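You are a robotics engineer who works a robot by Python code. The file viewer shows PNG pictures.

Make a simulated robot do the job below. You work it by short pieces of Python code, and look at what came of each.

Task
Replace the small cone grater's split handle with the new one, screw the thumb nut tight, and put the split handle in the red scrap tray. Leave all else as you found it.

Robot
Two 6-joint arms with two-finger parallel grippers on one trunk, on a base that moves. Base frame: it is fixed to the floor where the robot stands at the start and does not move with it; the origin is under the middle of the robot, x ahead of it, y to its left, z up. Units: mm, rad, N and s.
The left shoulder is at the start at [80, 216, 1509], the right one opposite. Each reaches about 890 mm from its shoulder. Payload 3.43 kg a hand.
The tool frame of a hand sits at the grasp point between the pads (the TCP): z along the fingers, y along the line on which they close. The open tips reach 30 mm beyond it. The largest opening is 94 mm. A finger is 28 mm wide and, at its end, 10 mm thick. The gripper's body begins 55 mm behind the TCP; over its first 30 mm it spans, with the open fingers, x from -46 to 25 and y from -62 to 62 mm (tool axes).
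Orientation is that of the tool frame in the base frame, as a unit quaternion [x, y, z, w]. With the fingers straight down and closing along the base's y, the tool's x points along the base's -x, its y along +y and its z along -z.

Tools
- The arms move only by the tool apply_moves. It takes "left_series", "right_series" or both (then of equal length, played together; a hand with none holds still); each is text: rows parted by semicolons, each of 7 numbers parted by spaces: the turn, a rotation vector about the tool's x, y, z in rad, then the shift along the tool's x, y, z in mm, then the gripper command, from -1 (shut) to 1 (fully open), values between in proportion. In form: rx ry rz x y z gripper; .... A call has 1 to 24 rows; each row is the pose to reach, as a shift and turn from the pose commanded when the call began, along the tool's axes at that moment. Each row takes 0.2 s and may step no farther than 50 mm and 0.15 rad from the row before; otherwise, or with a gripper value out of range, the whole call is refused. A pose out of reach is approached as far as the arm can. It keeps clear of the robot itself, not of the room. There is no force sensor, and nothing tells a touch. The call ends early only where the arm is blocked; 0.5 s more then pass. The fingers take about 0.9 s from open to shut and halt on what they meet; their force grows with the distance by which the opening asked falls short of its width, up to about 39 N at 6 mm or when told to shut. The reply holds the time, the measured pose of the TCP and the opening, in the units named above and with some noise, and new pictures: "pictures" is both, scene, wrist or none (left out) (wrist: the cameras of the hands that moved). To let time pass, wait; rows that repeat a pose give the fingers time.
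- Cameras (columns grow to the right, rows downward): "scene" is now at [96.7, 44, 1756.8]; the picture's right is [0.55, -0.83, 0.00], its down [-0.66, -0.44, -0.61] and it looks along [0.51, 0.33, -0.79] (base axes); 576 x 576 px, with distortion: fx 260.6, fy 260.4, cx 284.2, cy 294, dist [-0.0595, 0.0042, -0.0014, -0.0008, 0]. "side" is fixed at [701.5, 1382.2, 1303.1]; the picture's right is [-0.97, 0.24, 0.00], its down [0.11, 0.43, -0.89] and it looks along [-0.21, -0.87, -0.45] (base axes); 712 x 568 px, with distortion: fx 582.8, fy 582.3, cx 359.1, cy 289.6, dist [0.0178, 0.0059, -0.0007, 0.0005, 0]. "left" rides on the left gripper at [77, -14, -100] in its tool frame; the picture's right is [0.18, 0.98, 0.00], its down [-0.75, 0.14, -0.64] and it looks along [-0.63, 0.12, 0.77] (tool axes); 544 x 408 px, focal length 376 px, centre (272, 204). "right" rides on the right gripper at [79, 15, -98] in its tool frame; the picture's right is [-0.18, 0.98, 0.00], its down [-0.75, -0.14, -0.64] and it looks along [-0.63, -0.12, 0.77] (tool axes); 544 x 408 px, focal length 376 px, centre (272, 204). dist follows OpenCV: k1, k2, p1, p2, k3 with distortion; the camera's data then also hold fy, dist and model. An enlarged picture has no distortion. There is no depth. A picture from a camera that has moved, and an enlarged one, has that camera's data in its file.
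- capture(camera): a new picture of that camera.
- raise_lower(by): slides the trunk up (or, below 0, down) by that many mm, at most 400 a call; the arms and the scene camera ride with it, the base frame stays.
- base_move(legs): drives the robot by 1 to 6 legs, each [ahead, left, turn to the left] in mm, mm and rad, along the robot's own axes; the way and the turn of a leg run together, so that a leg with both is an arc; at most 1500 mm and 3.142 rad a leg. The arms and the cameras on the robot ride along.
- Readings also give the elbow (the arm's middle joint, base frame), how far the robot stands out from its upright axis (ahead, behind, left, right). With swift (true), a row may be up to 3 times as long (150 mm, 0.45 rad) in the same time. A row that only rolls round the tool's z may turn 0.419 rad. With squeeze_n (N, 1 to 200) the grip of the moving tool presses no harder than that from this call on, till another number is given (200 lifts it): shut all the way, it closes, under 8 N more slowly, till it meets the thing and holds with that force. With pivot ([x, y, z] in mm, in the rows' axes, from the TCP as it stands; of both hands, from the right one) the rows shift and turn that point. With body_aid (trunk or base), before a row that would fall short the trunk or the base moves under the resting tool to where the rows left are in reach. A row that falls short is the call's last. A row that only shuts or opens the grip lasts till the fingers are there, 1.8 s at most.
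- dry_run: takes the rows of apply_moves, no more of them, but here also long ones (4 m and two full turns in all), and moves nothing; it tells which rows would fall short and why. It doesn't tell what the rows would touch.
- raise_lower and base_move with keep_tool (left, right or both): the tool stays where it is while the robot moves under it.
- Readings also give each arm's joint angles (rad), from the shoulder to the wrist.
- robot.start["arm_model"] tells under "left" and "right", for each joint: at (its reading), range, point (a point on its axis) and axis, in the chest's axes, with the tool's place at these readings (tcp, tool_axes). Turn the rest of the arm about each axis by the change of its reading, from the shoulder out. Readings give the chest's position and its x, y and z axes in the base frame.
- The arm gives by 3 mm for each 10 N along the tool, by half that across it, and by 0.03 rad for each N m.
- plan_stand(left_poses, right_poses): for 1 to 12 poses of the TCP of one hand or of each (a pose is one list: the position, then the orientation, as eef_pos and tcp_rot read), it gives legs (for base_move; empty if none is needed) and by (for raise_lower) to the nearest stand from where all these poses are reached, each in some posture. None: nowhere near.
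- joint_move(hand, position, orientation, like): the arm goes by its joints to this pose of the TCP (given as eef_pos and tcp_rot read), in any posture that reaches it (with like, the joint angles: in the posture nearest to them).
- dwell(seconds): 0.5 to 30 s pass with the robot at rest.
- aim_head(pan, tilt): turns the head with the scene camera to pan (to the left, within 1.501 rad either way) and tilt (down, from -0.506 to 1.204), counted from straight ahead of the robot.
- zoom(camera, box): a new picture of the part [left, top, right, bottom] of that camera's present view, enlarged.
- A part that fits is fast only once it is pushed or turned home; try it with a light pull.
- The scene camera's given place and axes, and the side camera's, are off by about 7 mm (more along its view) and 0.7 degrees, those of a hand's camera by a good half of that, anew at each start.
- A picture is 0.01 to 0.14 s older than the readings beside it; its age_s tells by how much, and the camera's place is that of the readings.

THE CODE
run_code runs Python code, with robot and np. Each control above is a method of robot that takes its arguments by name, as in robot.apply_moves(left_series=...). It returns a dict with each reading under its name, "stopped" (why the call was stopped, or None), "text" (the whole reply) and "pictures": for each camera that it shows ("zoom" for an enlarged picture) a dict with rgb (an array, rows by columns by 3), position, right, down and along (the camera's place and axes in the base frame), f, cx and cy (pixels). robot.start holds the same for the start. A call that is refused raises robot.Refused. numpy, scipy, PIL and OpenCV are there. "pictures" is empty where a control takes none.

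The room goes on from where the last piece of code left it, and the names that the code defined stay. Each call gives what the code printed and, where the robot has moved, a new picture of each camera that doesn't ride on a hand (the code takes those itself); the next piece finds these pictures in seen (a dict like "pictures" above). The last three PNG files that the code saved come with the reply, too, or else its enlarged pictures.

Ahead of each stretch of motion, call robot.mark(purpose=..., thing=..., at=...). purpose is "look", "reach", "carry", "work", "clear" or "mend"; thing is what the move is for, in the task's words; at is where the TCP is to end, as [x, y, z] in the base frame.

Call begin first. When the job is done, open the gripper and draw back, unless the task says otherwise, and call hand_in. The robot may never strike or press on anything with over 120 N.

Request:
begin()

```text
The code runs in /workdir/runs/start0.
t: 0.0
left_eef_pos: [393.6, 456.8, 999.5]
left_tcp_rot: [0.0, 1.0, 0.0, 0.0]
left_gripper_width: 94.2
left_joint angles: [0.654, 0.12, 0.0, 1.73, 0.0, -1.85, -0.656]
left_elbow: [142.3, 262.6, 1153.6]
right_eef_pos: [460.4, 27.5, 1072.1]
right_tcp_rot: [0.0, 1.0, 0.0, 0.001]
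right_gripper_width: 93.8
right_joint angles: [-0.569, 0.316, 0.0, 1.696, 0.0, -2.011, 0.569]
right_elbow: [204.8, -136.6, 1178.1]
trunk travel left (down, up): [-840.0, 0.0]
robot x, y, heading: [-0.6, -0.4, -0.002]
stands out: [514.0, 400.0, 519.0, 375.0]
chest position: [0.1, 0.2, 1508.7]
chest axes: [[1.0, 0.0, -0.0002], [0.0, 1.0, -0.0001], [0.0002, 0.0001, 1.0]]
head pan, tilt: [0.583, 0.916]
at 0 s; pictures: scene, side
```

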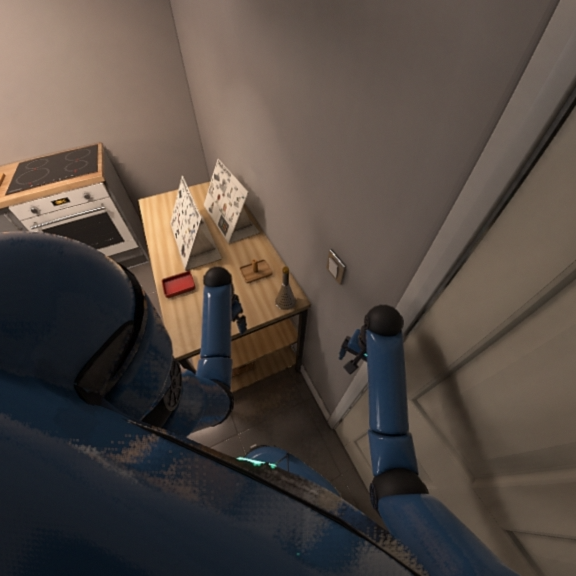

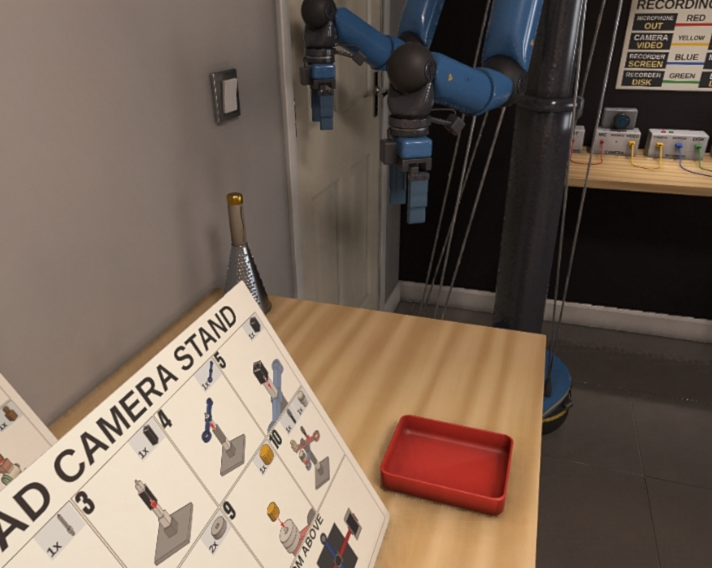

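```python
print(robot.start.keys())
print(robot.start['arm_model'])
for k,v in robot.start['pictures'].items():
    print(k,{a:b for a,b in v.items() if a!='rgb'})
z1=robot.zoom(camera='scene',box=[225,240,321,336])
z2=robot.zoom(camera='side',box=[180,180,320,320])
z3=robot.zoom(camera='scene',box=[130,150,330,350])
print({a:b for a,b in z1['pictures']['zoom'].items() if a!='rgb'})
```

```text
dict_keys(['stopped', 'text', 't', 'left_eef_pos', 'left_tcp_rot', 'left_gripper_width', 'left_joint angles', 'left_elbow', 'right_eef_pos', 'right_tcp_rot', 'right_gripper_width', 'right_joint angles', 'right_elbow', 'trunk travel left (down, up)', 'robot x, y, heading', 'stands out', 'chest position', 'chest axes', 'head pan, tilt', 'pictures', 'arm_model'])
{'left': {'at': [0.6552, 0.11956, 0.0, 1.72997, -0.00035, -1.84935, -0.65589], 'range': [[-1.8675, 1.8675], [-1.15192, 2.16421], [0.0, 0.0], [0.03491, 2.56563], [-2.86234, 2.86234], [-2.00713, 2.00713], [-3.00197, 3.00197]], 'point': [[79.7, 215.5, 102.1], [79.7, 215.5, 0.2], [90.0, 223.4, -107.7], [143.2, 264.3, -355.2], [228.7, 330.0, -362.8], [393.4, 456.5, -303.3], [393.4, 456.5, -373.3]], 'axis': [[-0.0002, -0.0001, 1.0], [0.6093, -0.7929, 0.0], [0.0, 0.0, 0.0], [0.6093, -0.7929, 0.0], [-0.7623, -0.5858, -0.2753], [0.6094, -0.7929, -0.0003], [-0.0001, -0.0004, 1.0]], 'slides': [False, False, False, False, False, False, False], 'tcp': [393.4, 456.6, -508.3], 'tool_axes': [[-1.0, 0.0006, -0.0001], [0.0006, 1.0, 0.0004], [0.0001, 0.0004, -1.0]]}, 'right': {'at': [-0.56845, 0.31573, 0.0, 1.69576, 0.0, -2.00992, 0.56845], 'range': [[-1.8675, 1.8675], [-1.15192, 2.16421], [0.0, 0.0], [0.03491, 2.56563], [-2.86234, 2.86234], [-2.00713, 2.00713], [-3.00197, 3.00197]], 'point': [[79.7, -215.8, 102.1], [79.7, -215.8, 0.2], [108.2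, -197.6, -103.1], [204.3, -136.2, -332.8], [295.0, -78.2, -322.9], [459.6, 26.9, -230.7], [459.7, 27.0, -300.7]], 'axis': [[0.0002, 0.0001, -1.0], [0.5383, -0.8427, 0.0], [0.0, 0.0, 0.0], [0.5383, -0.8427, 0.0], [0.7621, 0.4868, 0.4268], [0.5383, -0.8427, 0.0001], [0.0015, 0.0009, -1.0]], 'slides': [False, False, False, False, False, False, False], 'tcp': [459.9, 27.1, -435.7], 'tool_axes': [[-1.0, 0.0001, -0.0015], [0.0001, 1.0, 0.0009], [0.0015, 0.0009, -1.0]]}}
scene {'position': array([  96.7,   44. , 1756.8]), 'right': array([ 0.5503, -0.8349,  0.    ]), 'down': array([-0.6627, -0.4368, -0.6083]), 'along': array([ 0.5079,  0.3348, -0.7937]), 'f': 260.6, 'cx': 284.2, 'cy': 294.0, 'fy': 260.4, 'dist': array([-0.0595,  0.0042, -0.0014, -0.0008,  0.    ]), 'model': 'radial', 'age_s': 0.04}
right {'position': array([ 381.8,   41.6, 1171. ]), 'right': array([1.827e-01, 9.832e-01, 6.000e-04]), 'down': array([ 0.7536, -0.1404,  0.6423]), 'along': array([ 0.6315, -0.1169, -0.7665]), 'f': 376.3, 'cx': 272.0, 'cy': 204.0, 'age_s': 0.045}
left {'position': array([ 315.7,  443.2, 1100.8]), 'right': array([-1.833e-01,  9.830e-01,  2.000e-04]), 'down': array([0.7546, 0.1406, 0.6409]), 'along': array([ 0.6299,  0.1177, -0.7676]), 'f': 376.3, 'cx': 272.0, 'cy': 204.0, 'age_s': 0.032}
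side {'position': array([ 701.5, 1382.2, 1303.1]), 'right': array([-0.9712,  0.2382,  0.    ]), 'down': array([ 0.1064,  0.4337, -0.8947]), 'along': array([-0.2131, -0.869 , -0.4466]), 'f': 582.8, 'cx': 359.1, 'cy': 289.6, 'fy': 582.3, 'dist': array([ 0.0178,  0.0059, -0.0007,  0.0005,  0.    ]), 'model': 'radial', 'age_s': 0.042}
{'position': array([  96.7,   44. , 1756.8]), 'right': array([ 0.5503, -0.8349,  0.    ]), 'down': array([-0.6627, -0.4368, -0.6083]), 'along': array([ 0.5079,  0.3348, -0.7937]), 'f': 1555.9, 'cx': 355.0, 'cy': 323.8, 'age_s': 0.04}
at 0 s; pictures: 002_zoom.png, 003_zoom.png, 004_zoom.png
```

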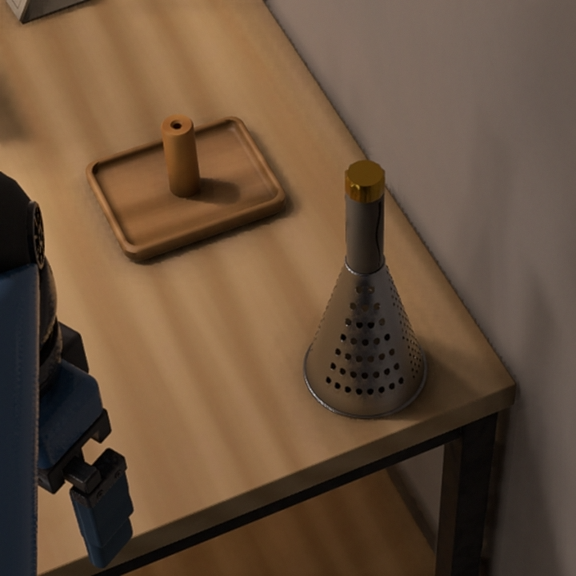

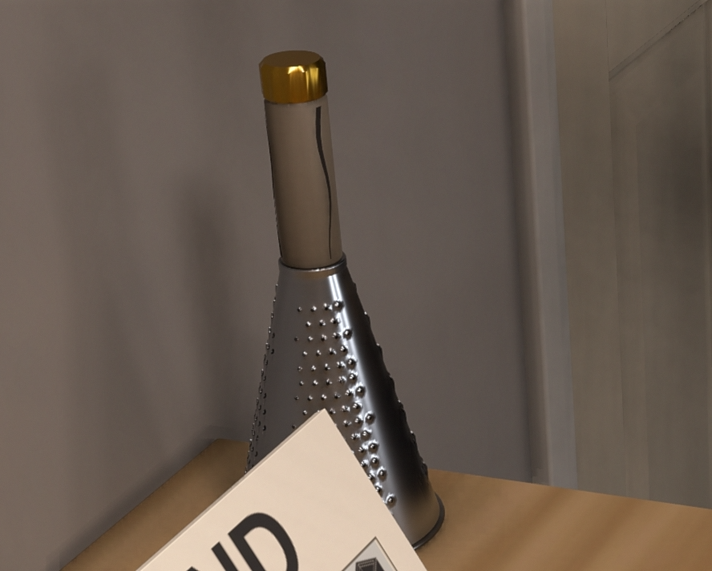

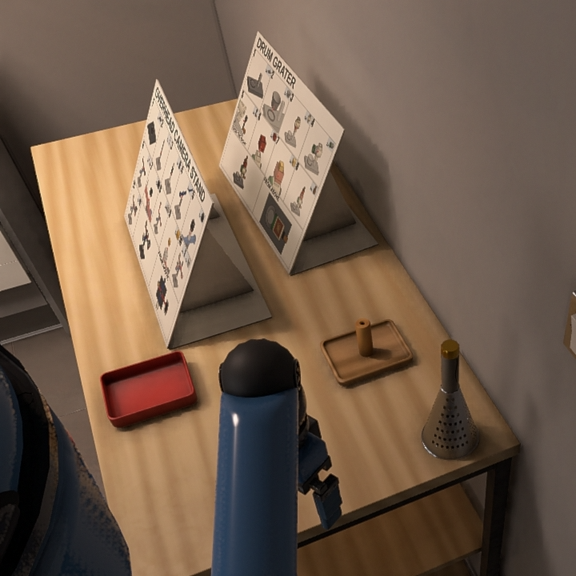

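```python
import cv2
from PIL import Image
from scipy.spatial.transform import Rotation as Rot
def ray(p,u,v):
    if 'dist' in p and p.get('dist') is not None:
        K=np.array([[p['f'],0,p['cx']],[0,p.get('fy',p['f']),p['cy']],[0,0,1]])
        x,y=cv2.undistortPoints(np.array([[[u,v]]],float),K,np.array(p['dist'],float))[0,0]
    else:
        x=(u-p['cx'])/p['f']; y=(v-p['cy'])/p.get('fy',p['f'])
    d=p['along']+x*p['right']+y*p['down']
    return np.array(p['position'],float), d/np.linalg.norm(d)
def proj(p,X):
    d=np.array(X,float)-p['position']
    c=np.array([d@p['right'],d@p['down'],d@p['along']])
    if 'dist' in p and p.get('dist') is not None:
        K=np.array([[p['f'],0,p['cx']],[0,p.get('fy',p['f']),p['cy']],[0,0,1]])
        return cv2.projectPoints(c[None],np.zeros(3),np.zeros(3),K,np.array(p['dist'],float))[0].ravel()
    return np.array([p['cx']+p['f']*c[0]/c[2],p['cy']+p['f']*c[1]/c[2]])
def tri(*rs):
    A=np.zeros((3,3));b=np.zeros(3)
    for o,d in rs:
        M=np.eye(3)-np.outer(d,d);A+=M;b+=M@o
    X=np.linalg.solve(A,b)
    return X,[float(np.linalg.norm(np.cross(X-o,d))) for o,d in rs]
def atz(p,u,v,z):
    o,d=ray(p,u,v);return o+d*(z-o[2])/d[2]
np.set_printoptions(precision=1,suppress=True)
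Z1=z1['pictures']['zoom'];Z2=z2['pictures']['zoom'];Z3=z3['pictures']['zoom']
print('nut top',tri(ray(Z1,365,172),ray(Z2,293,59)))
print('handle bottom',tri(ray(Z1,365,262),ray(Z2,312,261)))
print('corner',tri(ray(Z1,516,384),ray(Z2,214,439)))
S=robot.start['pictures']
Image.fromarray(S['left']['rgb']).save('l.png');Image.fromarray(S['right']['rgb']).save('r.png')
z4=robot.zoom(camera='side',box=[360,380,560,540])
Z4=z4['pictures']['zoom']
Image.fromarray(Z4['rgb']).save('z4.png')
```

```text
nut top (array([ 679.8,  421.2, 1012. ]), [0.9195506245506377, 0.9195506245505334])
handle bottom (array([679.6, 420. , 922.4]), [0.17408775666285983, 0.17408775666262147])
corner (array([731.6, 316.7, 794.3]), [0.10015979524034271, 0.1001597952403874])
at 0 s; pictures: l.png, r.png, z4.png
```

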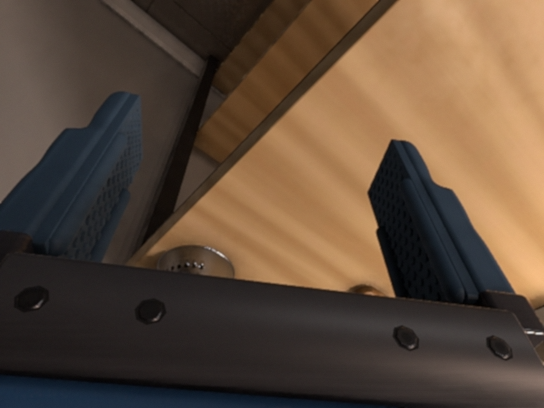

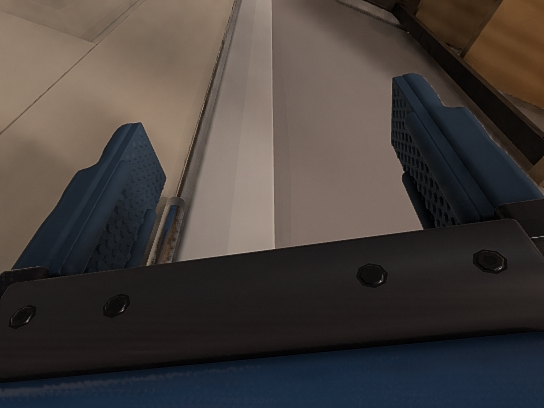

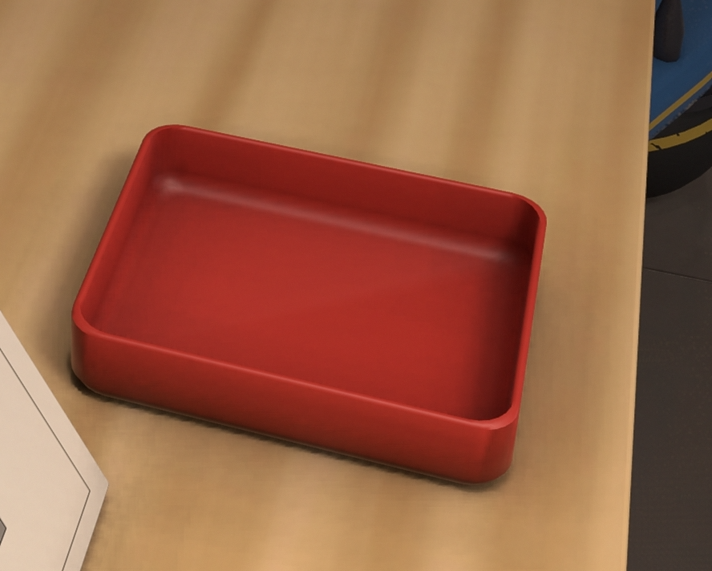

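```python
zt=794
print('table corners', atz(Z3,520,446,zt), atz(Z3,31,147,zt), atz(Z3,240,98,zt), atz(Z3,110,510,zt), atz(Z3,300,540,zt))
print('side table corner', atz(S['side'],546,335,zt), atz(S['side'],536,560,zt),atz(S['side'],272,296,zt))
print('red tray corners Z3',[atz(Z3,*p,zt+28) for p in [(100,374),(183,351),(196,395),(112,420)]])
print('red tray corners Z4',[atz(Z4,*p,zt+28) for p in [(155,122),(548,200),(515,430),(68,325)]])
print('tri red', tri(ray(Z3,100,374),ray(Z4,515,430)),tri(ray(Z3,183,351),ray(Z4,68,325)),tri(ray(Z3,196,395),ray(Z4,155,122)),tri(ray(Z3,112,420),ray(Z4,548,200)))
print('wood tray',[atz(Z1,*p,zt+12) for p in [(86,167),(238,116),(290,198),(132,256)]])
print('new handle base',atz(Z1,185,187,zt+4), 'top',atz(Z1,177,125,zt+79))
print('grater base',atz(Z1,305,370,zt),atz(Z1,427,370,zt),atz(Z1,366,418,zt))
print('signs',[atz(Z3,*p,zt) for p in [(168,346),(271,317),(291,274),(378,244)]])
print('floor/wall',atz(S['scene'],301,371,0),atz(S['scene'],331,422,0))
za=robot.zoom(camera='scene',box=[272,256,300,284]);
zb=robot.zoom(camera='scene',box=[240,250,272,282]);
zc=robot.zoom(camera='side',box=[205,185,275,255]);
```

```text
table corners [727.6 315.2 794. ] [ 840.3 1694.3  794. ] [1269.9 1437.3  794. ] [281.  776.8 794. ] [401.  502.3 794. ]
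side table corner [193.1 633.7 794. ] [ 431.  1028.9  794. ] [627.  378.6 794. ]
red tray corners Z3 [array([446.3, 977.7, 822. ]), array([561.7, 898.7, 822. ]), array([503. , 808.1, 822. ]), array([390.8, 883.8, 822. ])]
red tray corners Z4 [array([502.2, 810. , 822. ]), array([383.5, 882.5, 822. ]), array([441.3, 974.3, 822. ]), array([560. , 900.4, 822. ])]
tri red (array([444.1, 975.9, 824.6]), [1.4917387877295778, 1.491738787729472]) (array([560.9, 899.4, 821.6]), [1.0703265862595819, 1.0703265862594036]) (array([502.6, 808.9, 821.4]), [0.7460246933893695, 0.7460246933893419]) (array([387.6, 883.6, 824. ]), [2.954074787759946, 2.954074787759923])
wood tray [array([719.2, 723.2, 806. ]), array([837.4, 652.4, 806. ]), array([784.4, 561.2, 806. ]), array([664.2, 630.8, 806. ])]
new handle base [752.2 645.6 798. ] top [750.5 644.1 873. ]
grater base [654.8 457.5 794. ] [706.  379.9 794. ] [643.5 394.6 794. ]
signs [array([569.4, 955.9, 794. ]), array([727.4, 850.1, 794. ]), array([838.8, 897.3, 794. ]), array([1006.1,  808.7,  794. ])]
floor/wall [720.9 315.3   0. ] [539.1 -15.2   0. ]
at 0 s; pictures: 006_zoom.png, 007_zoom.png, 008_zoom.png
```

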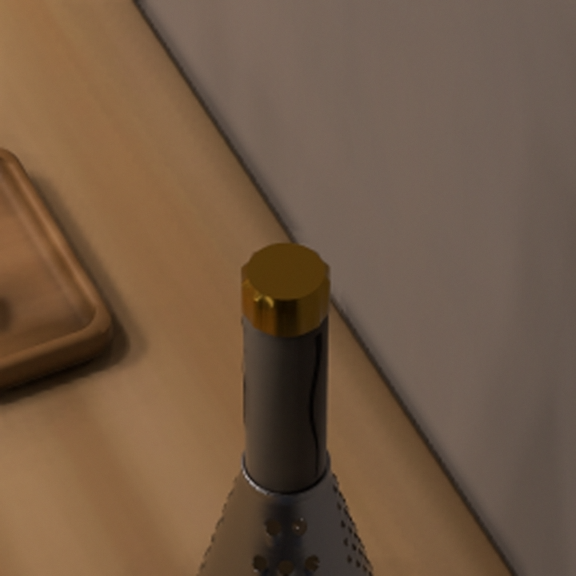

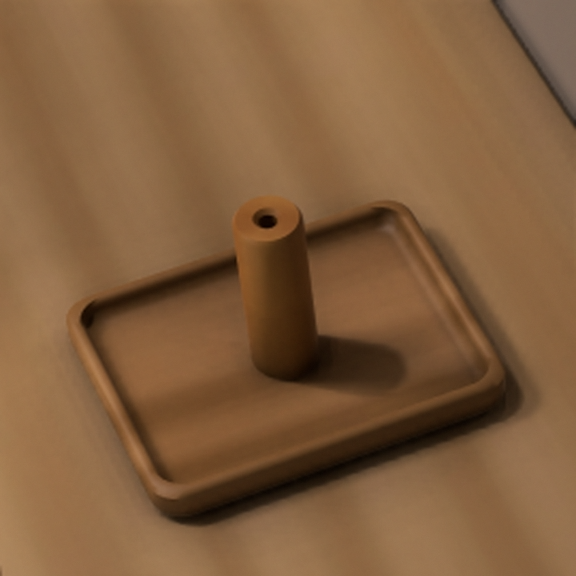

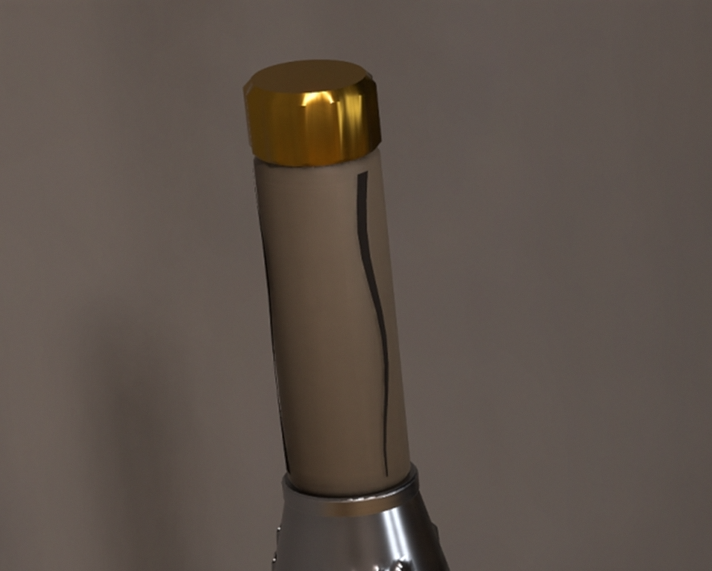

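```python
zs1=robot.zoom(camera='scene',box=[310,238,366,294])['pictures']['zoom']
zs2=robot.zoom(camera='side',box=[180,50,270,140])['pictures']['zoom']
zs3=robot.zoom(camera='side',box=[380,200,640,460])['pictures']['zoom']
```

```text
at 0 s; pictures: 009_zoom.png, 010_zoom.png, 011_zoom.png
```

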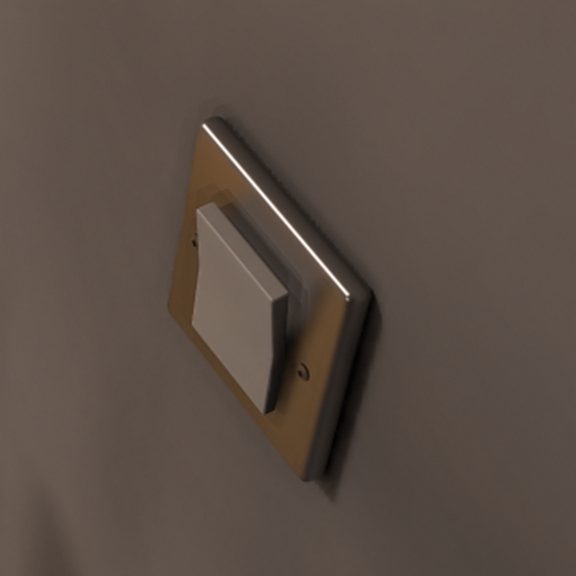

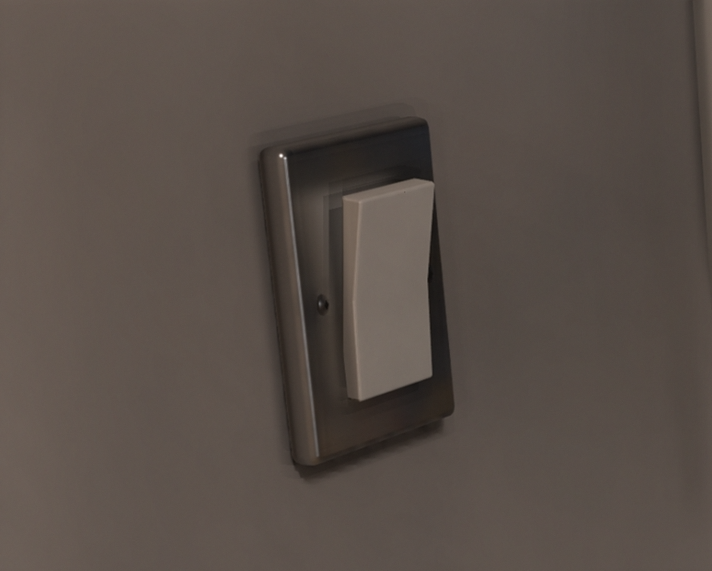

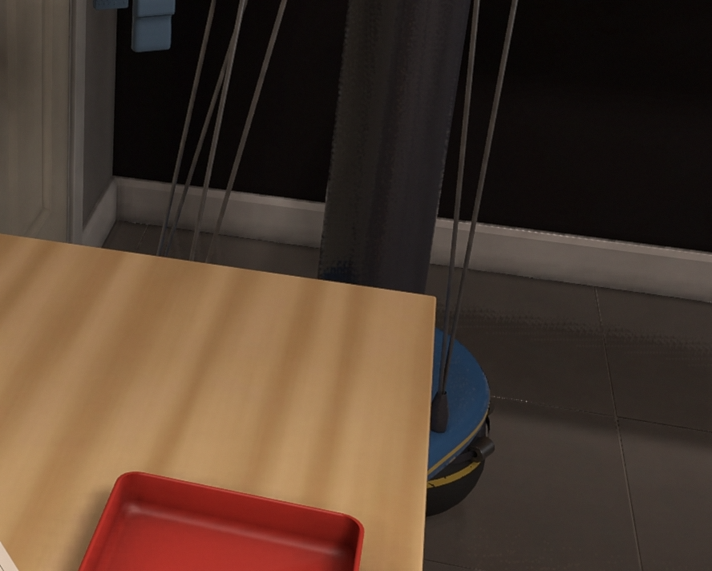

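```python
A0=np.array([729.5,316.,0]); 
ea=np.array([193.1-729.5,633.7-316,0]);ea/=np.linalg.norm(ea); eb=np.array([ea[1],-ea[0],0])
print(ea*1000,eb*1000)
def ab(X): 
    X=np.array(X,float);d=X-A0;return np.array([d@ea,d@eb,X[2]])
def fromab(a,b,z): return A0+a*ea+b*eb+np.array([0,0,z])
for p,q in [((204,125),(283,156)),((348,296),(426,121)),((305,478),(453,412)),((219,117),(262,152))]:
    X,e=tri(ray(zs1,*p),ray(zs2,*q));print(X,ab(X),e)
print('grater',ab([679.7,420.5,1012]),'new',ab([751,645,873]),'red',ab([474,892,800]),'robot',ab([0,0,0]))
for z in (100,150,200,250): print(z,atz(zs3,490,400,z),atz(zs3,440,428,z))
AM=robot.start['arm_model']
def fk(hand,q):
    m=AM[hand];R=np.eye(3);t=np.zeros(3);pts=[]
    for i in range(7):
        ax=np.array(m['axis'][i],float);p=np.array(m['point'][i],float)
        pts.append(R@p+t)
        if np.linalg.norm(ax)<.5: continue
        Ri=Rot.from_rotvec(ax/np.linalg.norm(ax)*(q[i]-m['at'][i])).as_matrix()
        t=t+R@(p-Ri@p);R=R@Ri
    return R@np.array(m['tcp'])+t, R@np.array(m['tool_axes']).T, pts
from scipy.optimize import least_squares
def ik(hand,P,R,base,q0=None):
    # base=(x,y,heading,chest z)
    Rb=Rot.from_euler('z',base[2]).as_matrix();Pc=Rb.T@(np.array(P)-np.array([base[0],base[1],base[3]]));Rc=Rb.T@R
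    idx=[0,1,3,4,5,6];rg=np.array(AM[hand]['range'])[idx]
    q0=np.array(AM[hand]['at'] if q0 is None else q0,float)
    def full(x): q=np.zeros(7);q[idx]=x;return q
    def f(x):
        p,r,_=fk(hand,full(x));return np.r_[p-Pc,200*Rot.from_matrix(r@Rc.T).as_rotvec()]
    s=least_squares(f,np.clip(q0[idx],rg[:,0]+1e-3,rg[:,1]-1e-3),bounds=(rg[:,0],rg[:,1]))
    q=full(s.x);pts=[Rb@p+np.array([base[0],base[1],base[3]]) for p in fk(hand,q)[2]]
    return q,float(np.linalg.norm(s.fun)),pts
def Rdown(yaw): return Rot.from_euler('z',yaw).as_matrix()@np.diag([-1.,1,-1])
def Rtilt(yaw,t): # tool z along heading yaw, t below horizontal; camera below
    z=np.array([np.cos(yaw)*np.cos(t),np.sin(yaw)*np.cos(t),-np.sin(t)]);y=np.array([-np.sin(yaw),np.cos(yaw),0]);return np.c_[np.cross(y,z),y,z]
G=np.array([679.7,420.5,0])
def test(a0,b0,hd,zc,ry=0.7,rt=0.4):
    B=fromab(a0,b0,0);base=(B[0],B[1],hd,zc);print('base',B,hd,zc)
    for n,P in [('nut',[*G[:2],1029]),('lift',[*G[:2],1105]),('nutdown',[620,580,826]),('red',[474,892,872]),('new',[751,645,873]),('newup',[751,645,1000])]:
        q,e,pts=ik('left',P,Rdown(0.2),base);print(' ',n,np.round(q,2).tolist(),round(e,1))
    q,e,pts=ik('right',[*G[:2],865],Rtilt(ry,rt),base,[-.5,.3,0,1,0,0.3,0]);print('  R',np.round(q,2).tolist(),round(e,1),ab(pts[3]),ab(pts[5]))
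for zc in (1450,1400,1350): test(440,-420,0.1,zc)
```

```text
[-860.4  509.6    0. ] [509.6 860.4   0. ]
[ 691.7  261.6 1182.8] [   4.9  -66.1 1182.8] [1.0989438551249748, 1.0989438551253894]
[ 648.7  191.9 1183.8] [   6.3 -148.  1183.8] [0.9697057693424688, 0.9697057693424899]
[ 648.5  190.4 1099.9] [   5.6 -149.4 1099.9] [1.2959481129014538, 1.295948112901665]
[ 697.   259.1 1183.6] [  -1.   -65.5 1183.6] [0.8745450304146417, 0.8745450304146879]
grater [  96.1   64.5 1012. ] new [149.2 294.  873. ] red [513.4 365.4 800. ] robot [ 466.6 -643.6    0. ]
100 [-418.7  -76.5  100. ] [-303.   -29.2  100. ]
150 [-372.1  -15.8  150. ] [-261.3   29.5  150. ]
200 [-325.6   44.8  200. ] [-219.5   88.1  200. ]
250 [-279.   105.4  250. ] [-177.8  146.8  250. ]
base [136.9 178.9   0. ] 0.1 1450
  nut [-0.06, 0.42, 0.0, 1.58, 0.0, -2.0, 0.16] 0.0
  lift [-0.06, 0.42, 0.0, 1.75, 0.0, -2.01, 0.16] 42.5
  nutdown [0.3, 0.34, 0.0, 1.07, -0.0, -1.4, -0.2] 0.0
  red [0.95, 0.75, 0.0, 0.51, -0.0, -1.26, -0.85] 0.0
  new [0.31, 0.91, 0.0, 0.22, 0.0, -1.06, -0.21] 21.6
  newup [0.31, 0.81, 0.0, 0.8, -0.0, -1.62, -0.21] 0.0
  R [-0.73, 0.44, 0.0, 0.6, 0.77, 0.18, -0.71] 0.0 [ 210.1 -363.7 1137.3] [ 158.4 -113.7  944.8]
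base [136.9 178.9   0. ] 0.1 1400
  nut [-0.06, 0.42, 0.0, 1.69, 0.0, -2.01, 0.16] 28.1
  lift [-0.06, 0.43, 0.0, 1.85, 0.0, -2.01, 0.16] 69.0
  nutdown [0.3, 0.3, 0.0, 1.28, -0.0, -1.58, -0.2] 0.0
  red [0.95, 0.66, 0.0, 0.85, -0.0, -1.5, -0.85] 0.0
  new [0.31, 0.98, 0.0, 0.22, -0.0, -1.19, -0.21] 2.6
  newup [0.31, 0.81, 0.0, 0.96, -0.0, -1.77, -0.21] 0.0
  R [-0.73, 0.31, 0.0, 0.98, -0.76, -0.18, 0.81] 0.0 [ 218.2 -403.2 1066.5] [ 158.4 -113.7  944.8]
base [136.9 178.9   0. ] 0.1 1350
  nut [-0.06, 0.43, 0.0, 1.8, 0.0, -2.01, 0.16] 55.4
  lift [-0.06, 0.46, 0.0, 1.93, 0.0, -2.01, 0.16] 94.2
  nutdown [0.3, 0.3, 0.0, 1.44, -0.0, -1.74, -0.2] 0.0
  red [0.95, 0.64, 0.0, 1.04, -0.0, -1.68, -0.85] 0.0
  new [0.31, 0.83, 0.0, 0.68, -0.0, -1.51, -0.21] 0.0
  newup [0.31, 0.84, 0.0, 1.06, -0.0, -1.9, -0.21] 0.0
  R [-0.73, 0.26, 0.0, 1.22, -0.38, -0.34, 0.41] 0.0 [ 221.8 -420.3 1009.4] [ 158.4 -113.7  944.8]
at 0 s; pictures: none, as the robot has not moved
```

```python
def test(a0,b0,hd,zc,ry=0.7,rt=0.45,pt=np.radians(60),hy=0.25):
    B=fromab(a0,b0,0);base=(B[0],B[1],hd,zc);print('base',B,hd,zc)
    LS=B+Rot.from_euler('z',hd).apply([80,216,0])
    def yw(P): return np.arctan2(P[1]-LS[1],P[0]-LS[0])
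    for n,P,t in [('nut',[*G[:2],1029],np.pi/2),('nutup',[*G[:2],1070],np.pi/2),('hgrip',[*G[:2],975],pt),('lift',[*G[:2],1080],pt),('nutdown',fromab(260,110,826),np.pi/2),('red',[474,892,850],pt),('new',[751,645,850],pt)]:
        q,e,pts=ik('left',P,Rtilt(yw(P),t),base);print(' ',n,np.round(q,2).tolist(),round(e,1),'yaw',round(yw(P),2))
    q,e,pts=ik('right',[*G[:2],865],Rtilt(ry,rt),base,[-.5,.3,0,1,0,0.3,0]);print('  R',np.round(q,2).tolist(),round(e,1),ab(pts[3]),ab(pts[5]))
for hd in (0.2,0.35,0.5):
    for zc in (1509,1470): test(440,-420,hd,zc)
```

```text
base [136.9 178.9   0. ] 0.2 1509
  nut [-0.17, 0.45, 0.0, 1.35, 0.0, -1.8, -0.0] 0.0 yaw 0.03
  nutup [-0.17, 0.47, 0.0, 1.45, 0.0, -1.92, -0.0] 0.0 yaw 0.03
  hgrip [-0.17, 0.13, 0.0, 1.54, 0.0, -1.16, -0.0] 0.0 yaw 0.03
  lift [-0.17, 0.18, 0.0, 1.82, 0.0, -1.48, -0.0] 0.0 yaw 0.03
  nutdown [0.14, 0.24, 0.0, 1.01, 0.0, -1.25, -0.0] 0.0 yaw 0.34
  red [0.82, 0.5, 0.0, 0.58, 0.0, -0.56, -0.0] 0.0 yaw 1.01
  new [0.19, 0.72, 0.0, 0.22, 0.0, -0.38, -0.0] 26.5 yaw 0.39
  R [-0.64, 0.56, 0.0, 0.22, 0.38, 0.34, -0.3] 13.3 [ 193.8 -307.5 1221.3] [ 156.6 -115.1  968.6]
base [136.9 178.9   0. ] 0.2 1470
  nut [-0.17, 0.47, 0.0, 1.44, 0.0, -1.91, -0.0] 0.0 yaw 0.03
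  nutup [-0.17, 0.49, 0.0, 1.53, 0.0, -2.01, -0.0] 3.4 yaw 0.03
  hgrip [-0.17, 0.14, 0.0, 1.66, 0.0, -1.28, -0.0] 0.0 yaw 0.03
  lift [-0.17, 0.22, 0.0, 1.9, 0.0, -1.59, -0.0] 0.0 yaw 0.03
  nutdown [0.14, 0.19, 0.0, 1.2, 0.0, -1.4, -0.0] 0.0 yaw 0.34
  red [0.82, 0.4, 0.0, 0.89, 0.0, -0.77, -0.0] 0.0 yaw 1.01
  new [0.19, 0.77, 0.0, 0.22, 0.0, -0.46, -0.0] 1.6 yaw 0.39
  R [-0.65, 0.38, 0.0, 0.65, 1.03, 0.16, -0.96] 0.0 [ 204.4 -359.4 1148.1] [ 157.  -109.7  954.1]
base [136.9 178.9   0. ] 0.35 1509
  nut [-0.33, 0.56, 0.0, 1.17, 0.0, -1.73, -0.0] 0.0 yaw 0.02
  nutup [-0.33, 0.57, 0.0, 1.28, 0.0, -1.85, -0.0] 0.0 yaw 0.02
  hgrip [-0.33, 0.23, 0.0, 1.41, 0.0, -1.12, -0.0] 0.0 yaw 0.02
  lift [-0.33, 0.27, 0.0, 1.7, 0.0, -1.44, -0.0] 0.0 yaw 0.02
  nutdown [-0.04, 0.37, 0.0, 0.82, 0.0, -1.19, -0.0] 0.0 yaw 0.31
  red [0.61, 0.69, 0.0, 0.22, 0.0, -0.38, -0.0] 0.4 yaw 0.96
  new [0.02, 0.74, 0.0, 0.22, 0.0, -0.37, -0.0] 48.5 yaw 0.37
  R [-0.52, 0.4, 0.0, 0.46, 0.54, 0.29, -0.45] 0.0 [ 193.3 -323.5 1189.1] [ 157.  -109.7  954.1]
base [136.9 178.9   0. ] 0.35 1470
  nut [-0.33, 0.57, 0.0, 1.27, 0.0, -1.84, -0.0] 0.0 yaw 0.02
  nutup [-0.33, 0.59, 0.0, 1.36, 0.0, -1.95, -0.0] 0.0 yaw 0.02
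  hgrip [-0.33, 0.24, 0.0, 1.53, 0.0, -1.24, -0.0] 0.0 yaw 0.02
  lift [-0.33, 0.3, 0.0, 1.77, 0.0, -1.55, -0.0] 0.0 yaw 0.02
  nutdown [-0.04, 0.3, 0.0, 1.06, 0.0, -1.36, -0.0] 0.0 yaw 0.31
  red [0.61, 0.47, 0.0, 0.78, 0.0, -0.72, -0.0] 0.0 yaw 0.96
  new [0.02, 0.78, 0.0, 0.22, 0.0, -0.44, -0.0] 24.1 yaw 0.37
  R [-0.52, 0.24, 0.0, 0.88, 1.58, 0.15, -1.51] 0.0 [ 202.1 -375.  1126.8] [ 157.  -109.7  954.1]
base [136.9 178.9   0. ] 0.5 1509
  nut [-0.48, 0.68, 0.0, 0.95, 0.0, -1.63, -0.0] 0.0 yaw 0.02
  nutup [-0.48, 0.68, 0.0, 1.08, 0.0, -1.76, -0.0] 0.0 yaw 0.02
  hgrip [-0.48, 0.34, 0.0, 1.26, 0.0, -1.08, -0.0] 0.0 yaw 0.02
  lift [-0.48, 0.36, 0.0, 1.56, 0.0, -1.4, -0.0] 0.0 yaw 0.02
  nutdown [-0.21, 0.54, 0.0, 0.52, 0.0, -1.06, -0.0] 0.0 yaw 0.29
  red [0.42, 0.7, 0.0, 0.22, 0.0, -0.38, -0.0] 15.7 yaw 0.92
  new [-0.15, 0.76, 0.0, 0.22, 0.0, -0.36, -0.0] 72.5 yaw 0.35
  R [-0.38, 0.22, 0.0, 0.75, 0.85, 0.21, -0.76] 0.0 [ 195.5 -348.3 1163.4] [ 157.  -109.7  954.1]
base [136.9 178.9   0. ] 0.5 1470
  nut [-0.48, 0.68, 0.0, 1.07, 0.0, -1.75, -0.0] 0.0 yaw 0.02
  nutup [-0.48, 0.7, 0.0, 1.17, 0.0, -1.87, -0.0] 0.0 yaw 0.02
  hgrip [-0.48, 0.34, 0.0, 1.39, 0.0, -1.2, -0.0] 0.0 yaw 0.02
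  lift [-0.48, 0.39, 0.0, 1.64, 0.0, -1.51, -0.0] 0.0 yaw 0.02
  nutdown [-0.21, 0.43, 0.0, 0.86, 0.0, -1.29, -0.0] 0.0 yaw 0.29
  red [0.42, 0.59, 0.0, 0.56, 0.0, -0.63, -0.0] 0.0 yaw 0.92
  new [-0.15, 0.8, 0.0, 0.22, 0.0, -0.43, -0.0] 48.7 yaw 0.35
  R [-0.38, 0.12, 0.0, 1.04, 1.85, 0.16, -1.78] 0.0 [ 201.  -382.6 1114.8] [ 157.  -109.7  954.1]
at 0 s; pictures: none, as the robot has not moved
```

```python
def ev(a0,b0,hd,zc,rt,pt,rz=860,verbose=False):
    B=fromab(a0,b0,0);base=(B[0],B[1],hd,zc)
    LS=B+Rot.from_euler('z',hd).apply([80,216,0]);RS=B+Rot.from_euler('z',hd).apply([80,-216,0])
    yw=lambda P,S_: np.arctan2(P[1]-S_[1],P[0]-S_[0])
    q1,e1,_=ik('left',[*G[:2],1055],Rtilt(yw(G,LS),np.pi/2),base)
    q2,e2,_=ik('left',[751,645,858],Rtilt(yw([751,645],LS),pt),base)
    q3,e3,_=ik('right',[*G[:2],rz],Rtilt(yw(G,RS),rt),base,[-.5,.3,0,1,0,0.3,0])
    return (round(q1[5],2),round(e1),round(q2[3],2),round(e2),round(q3[3],2),round(q3[5],2),round(e3),round(yw(G,LS),2),round(yw(G,RS),2))
for a0 in (430,480):
  for hd in (0.1,0.25,0.4):
    for zc in (1480,1450,1420,1390):
        print(a0,hd,zc,[float(x) for x in ev(a0,-412,hd,zc,0.3,np.radians(52))])
```

```text
430 0.1 1480 [-2.01, 1.0, 0.78, 0.0, 0.22, 0.46, 15.0, 0.04, 0.81]
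430 0.1 1450 [-2.01, 18.0, 0.97, 0.0, 0.48, 0.34, 0.0, 0.04, 0.81]
430 0.1 1420 [-2.01, 35.0, 1.11, 0.0, 0.8, 0.14, 0.0, 0.04, 0.81]
430 0.1 1390 [-2.01, 52.0, 1.24, 0.0, 1.0, 0.0, 0.0, 0.04, 0.81]
430 0.25 1480 [-1.96, 0.0, 0.48, 0.0, 0.36, 0.47, 0.0, 0.02, 0.82]
430 0.25 1450 [-2.01, 7.0, 0.77, 0.0, 0.77, 0.22, 0.0, 0.02, 0.82]
430 0.25 1420 [-2.01, 24.0, 0.95, 0.0, 0.99, 0.08, 0.0, 0.02, 0.82]
430 0.25 1390 [-2.01, 41.0, 1.09, 0.0, 1.15, -0.04, 0.0, 0.02, 0.82]
430 0.4 1480 [-1.89, 0.0, 0.22, 17.0, 0.71, 0.33, 0.0, 0.02, 0.83]
430 0.4 1450 [-1.97, 0.0, 0.36, 0.0, 0.95, 0.17, 0.0, 0.02, 0.83]
430 0.4 1420 [-2.01, 9.0, 0.71, 0.0, 1.13, 0.04, 0.0, 0.02, 0.83]
430 0.4 1390 [-2.01, 26.0, 0.89, 0.0, 1.28, -0.07, 0.0, 0.02, 0.83]
480 0.1 1480 [-1.94, 0.0, 0.46, 0.0, 0.22, 0.43, 23.0, -0.02, 0.73]
480 0.1 1450 [-2.01, 3.0, 0.76, 0.0, 0.22, 0.46, 2.0, -0.02, 0.73]
480 0.1 1420 [-2.01, 21.0, 0.94, 0.0, 0.71, 0.18, 0.0, -0.02, 0.73]
480 0.1 1390 [-2.01, 37.0, 1.08, 0.0, 0.93, 0.03, 0.0, -0.02, 0.73]
480 0.25 1480 [-1.87, 0.0, 0.22, 17.0, 0.22, 0.52, 5.0, -0.03, 0.74]
480 0.25 1450 [-1.95, 0.0, 0.37, 0.0, 0.68, 0.26, 0.0, -0.03, 0.74]
480 0.25 1420 [-2.01, 5.0, 0.71, 0.0, 0.92, 0.1, 0.0, -0.03, 0.74]
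480 0.25 1390 [-2.01, 22.0, 0.89, 0.0, 1.1, -0.03, 0.0, -0.03, 0.74]
480 0.4 1480 [-1.78, 0.0, 0.22, 41.0, 0.62, 0.36, 0.0, -0.03, 0.74]
480 0.4 1450 [-1.86, 0.0, 0.22, 23.0, 0.89, 0.19, 0.0, -0.03, 0.74]
480 0.4 1420 [-1.94, 0.0, 0.22, 5.0, 1.09, 0.06, 0.0, -0.03, 0.74]
480 0.4 1390 [-2.01, 1.0, 0.58, 0.0, 1.24, -0.06, 0.0, -0.03, 0.74]
at 0 s; pictures: none, as the robot has not moved
```

```python
for zc in (1480,1465): print([float(x) for x in ev(442,-412,0.3,zc,0.3,np.radians(47),rz=875)])
B=fromab(442,-412,0);hd=0.3
d=B[:2]-np.array([-0.6,-0.4]);v=Rot.from_euler('z',-hd/2).apply([*d,0])[:2]/np.sinc(hd/2/np.pi)
print(B,v)
robot.mark(purpose='reach',thing='small cone grater',at=[573,347,1072])
r=robot.base_move(legs=[[float(v[0]),float(v[1]),hd]])
print(r['text'])
```

```text
[-1.92, 0.0, 0.22, 5.0, 0.69, 0.29, 0.0, 0.01, 0.81]
[-1.96, 0.0, 0.47, 0.0, 0.82, 0.21, 0.0, 0.01, 0.81]
[139.2 186.8   0. ] [166.9 164.8]
t: 2.7
left_eef_pos: [380.3, 739.3, 999.8]
left_tcp_rot: [-0.148, 0.989, 0.0, 0.0]
left_gripper_width: 94.2
left_joint angles: [0.654, 0.12, 0.0, 1.73, 0.0, -1.85, -0.656]
left_elbow: [197.5, 482.1, 1152.3]
right_eef_pos: [568.7, 348.9, 1072.4]
right_tcp_rot: [-0.148, 0.989, 0.0, 0.0]
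right_gripper_width: 93.8
right_joint angles: [-0.569, 0.316, 0.0, 1.695, 0.0, -2.009, 0.569]
right_elbow: [372.2, 115.8, 1174.5]
trunk travel left (down, up): [-840.0, 0.0]
robot x, y, heading: [135.6, 185.5, 0.299]
stands out: [514.0, 411.0, 519.0, 349.0]
chest position: [137.5, 188.0, 1508.4]
chest axes: [[0.9561, 0.2932, -0.0004], [-0.2932, 0.9561, -0.0008], [0.0002, 0.0009, 1.0]]
head pan, tilt: [0.583, 0.916]
at 3 s; pictures: scene, side
```

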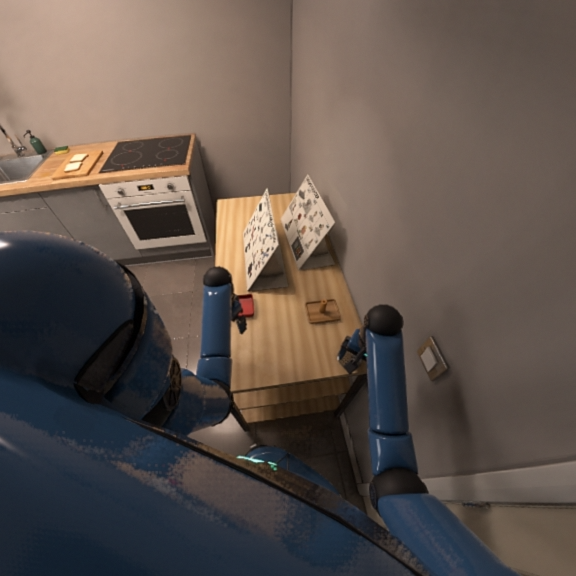

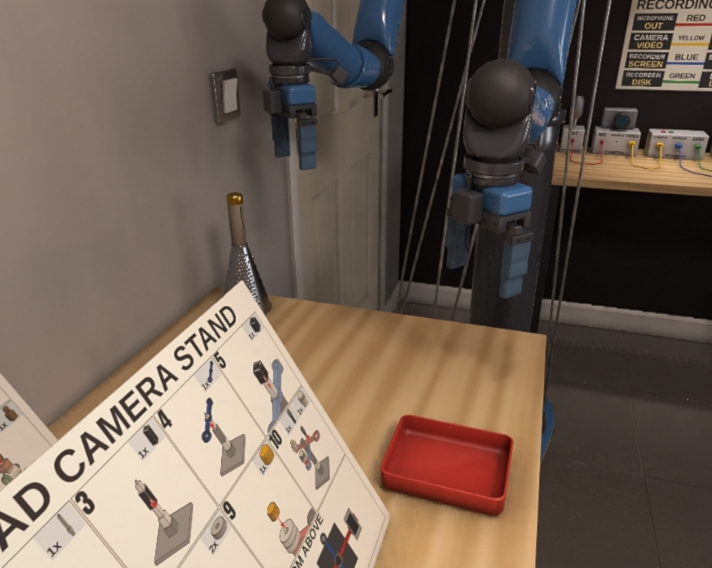

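```python
def zoom(cam,box): return robot.zoom(camera=cam,box=[float(x) for x in box])['pictures']['zoom']
def zat(cam,X,half):
    p=robot.capture(camera=cam)['pictures'][cam];u,v=proj(p,X)
    return zoom(cam,[u-half,v-half,u+half,v+half])
g1=zoom('side',[400,120,600,320]);g2=zoom('side',[220,50,380,190])
n2=zat('scene',[751,645,840],22)
print(proj(n2,[750.5,644.1,873]),proj(n2,[752.2,645.6,798]))
```

```text
[300.3 230.9] [274.  354.9]
at 3 s; pictures: 014_zoom.png, 015_zoom.png, 017_zoom.png
```

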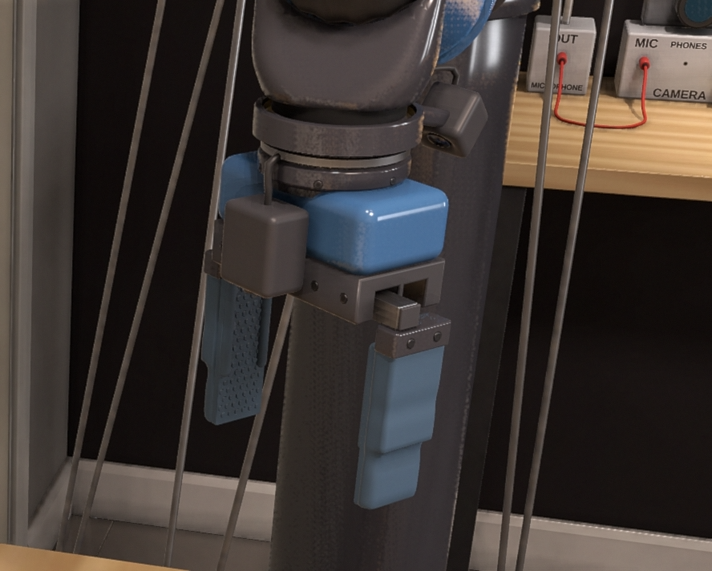

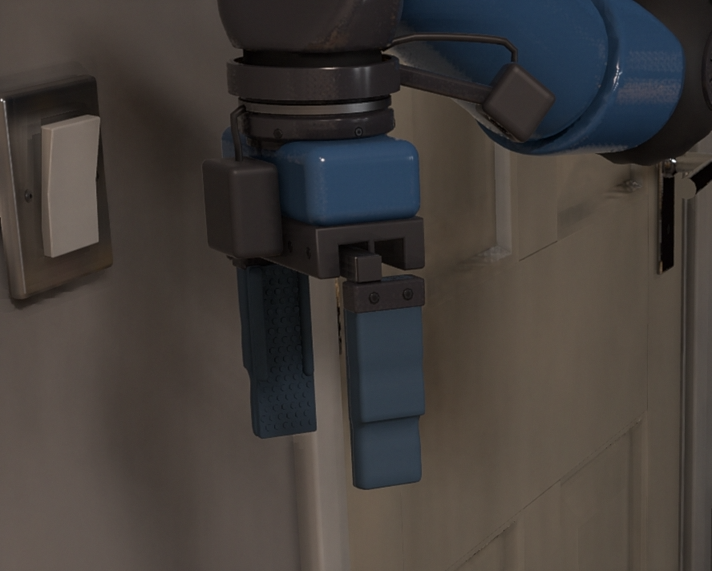

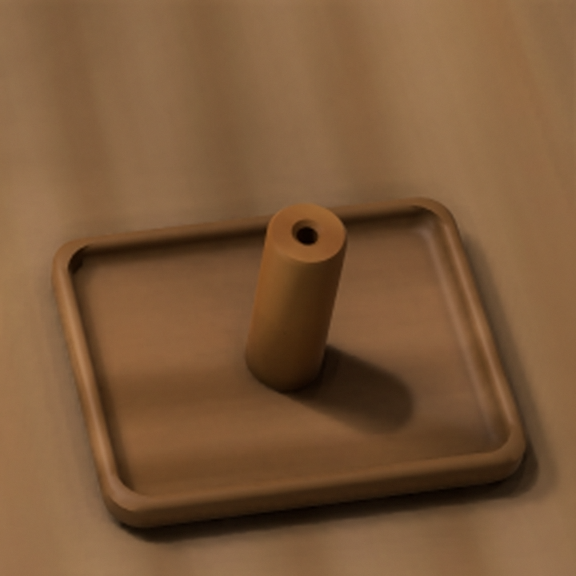

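```python
robot.mark(purpose='reach',thing='small cone grater',at=[569,349,1032])
r=robot.raise_lower(by=-40)
print(r['text'])
last=r
def meas(h,r=None):
    r=r or last
    return np.array(r[h+'_eef_pos'],float),Rot.from_quat(r[h+'_tcp_rot']).as_matrix()
cmd={h:list(meas(h))+[94.] for h in ('left','right')}
def shoulder(h):
    Rc=np.array(last['chest axes']).T
    return np.array(last['chest position'])+Rc@np.array(AM[h]['point'][1])
def armyaw(h,P):
    s=shoulder(h);return np.arctan2(P[1]-s[1],P[0]-s[0])
def rows(h,poses):
    P0,R0,_=cmd[h];out=[]
    for P,R,w in poses:
        rv=Rot.from_matrix(R0.T@R).as_rotvec();d=R0.T@(np.array(P)-P0)
        out.append(' '.join(f'{x:.4f}' for x in rv)+' '+' '.join(f'{x:.2f}' for x in d)+f' {np.clip(2*w/94-1,-1,1):.4f}')
    return '; '.join(out)
def show(r,hs=('left','right')):
    print('t',r['t'],'stopped',r['stopped'],'chest',r['chest position'])
    for h in hs:
        P,R=meas(h,r)
        print(h,P,'err',np.round(P-cmd[h][0],1),'rot err',np.round(1000*Rot.from_matrix(R@cmd[h][1].T).as_rotvec()),'w',r[h+'_gripper_width'],'q',r[h+'_joint angles'])
def go(left=None,right=None,dry=False,**kw):
    global last
    a={}
    if left: a['left_series']=rows('left',left)
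    if right: a['right_series']=rows('right',right)
    if dry:
        r=robot.dry_run(**a);print(r['text']);return r
    r=robot.apply_moves(**a,**kw);last=r
    if left: cmd['left']=[np.array(left[-1][0],float),left[-1][1],left[-1][2]]
    if right: cmd['right']=[np.array(right[-1][0],float),right[-1][1],right[-1][2]]
    show(r,[h for h,s in (('left',left),('right',right)) if s])
    if r['stopped']: print(r['text'])
    return r
def ease(n,k=0.6):
    t=np.arange(1,n+1)/n;return (1-k)*t+k*(1-np.cos(np.pi*t))/2
def Rz(a): return Rot.from_euler('z',a).as_matrix()
def steps(h,poses):
    pp=[cmd[h]]+list(poses)
    return max(np.linalg.norm(np.array(b[0])-a[0]) for a,b in zip(pp,pp[1:])),max(Rot.from_matrix(a[1].T@b[1]).magnitude() for a,b in zip(pp,pp[1:]))
RT=0.28
ry=armyaw('right',G);Rg=Rtilt(ry,RT)
Pg=np.array([*G[:2],875])-8*np.array([np.cos(ry),np.sin(ry),0])
Ppre=Pg-70*Rg[:,2]
N=15
P0=cmd['right'][0];roll0=armyaw('right',P0)-0.299
Rs=[]
for s in ease(N,0.5):
    P=P0+(Ppre-P0)*s
    Rs.append((P,Rtilt(armyaw('right',P),np.pi/2+(RT-np.pi/2)*s)@Rz(roll0*(1-s)),94))
L0=cmd['left'][0];Lc=np.array([600,620,1062.]);L1=np.array([*G[:2],1066.])
Ls=[((1-s)**2*L0+2*s*(1-s)*Lc+s*s*L1,Rdown(0.299+(-1.3-0.299)*s),94+(52-94)*s) for s in ease(N,0.5)]
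print(steps('left',Ls),steps('right',Rs),Ppre,ry)
go(Ls,Rs,dry=True)
```

```text
t: 3.8
left_eef_pos: [380.0, 738.6, 959.4]
left_tcp_rot: [-0.148, 0.989, 0.0, 0.0]
left_gripper_width: 94.2
left_joint angles: [0.656, 0.119, 0.0, 1.724, 0.0, -1.843, -0.656]
left_elbow: [199.0, 479.3, 1114.9]
right_eef_pos: [568.1, 347.5, 1032.5]
right_tcp_rot: [-0.148, 0.989, 0.0, 0.001]
right_gripper_width: 93.8
right_joint angles: [-0.569, 0.316, 0.0, 1.689, 0.0, -2.004, 0.569]
right_elbow: [371.8, 116.8, 1139.3]
trunk travel left (down, up): [-800.0, 40.0]
robot x, y, heading: [135.6, 185.3, 0.299]
stands out: [514.0, 411.0, 519.0, 349.0]
chest position: [136.3, 185.8, 1469.9]
chest axes: [[0.9561, 0.293, 0.0001], [-0.293, 0.9561, -0.0001], [-0.0001, 0.0, 1.0]]
head pan, tilt: [0.583, 0.916]
(np.float64(38.935162716032416), 0.13687050638248874) (np.float64(12.969238810164116), 0.11903711194837316) [627.4 366.4 894.3] 0.8020763887031798
left hand would fall short: row 8, 9, 10, 11 (row 8: joint 5 at its end (1 is at the shoulder); short by 39.0 mm and 0.14 rad; no clear posture reaches the last pose from here; it does with the base -71.0 mm ahead and -71.0 to the left; it does with the tool turned by [-0.122, -0.227, 0.0] rad about the base axes; with body_aid the robot looks for a place from which the rows are in reach)
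at 4 s; pictures: scene, side
```

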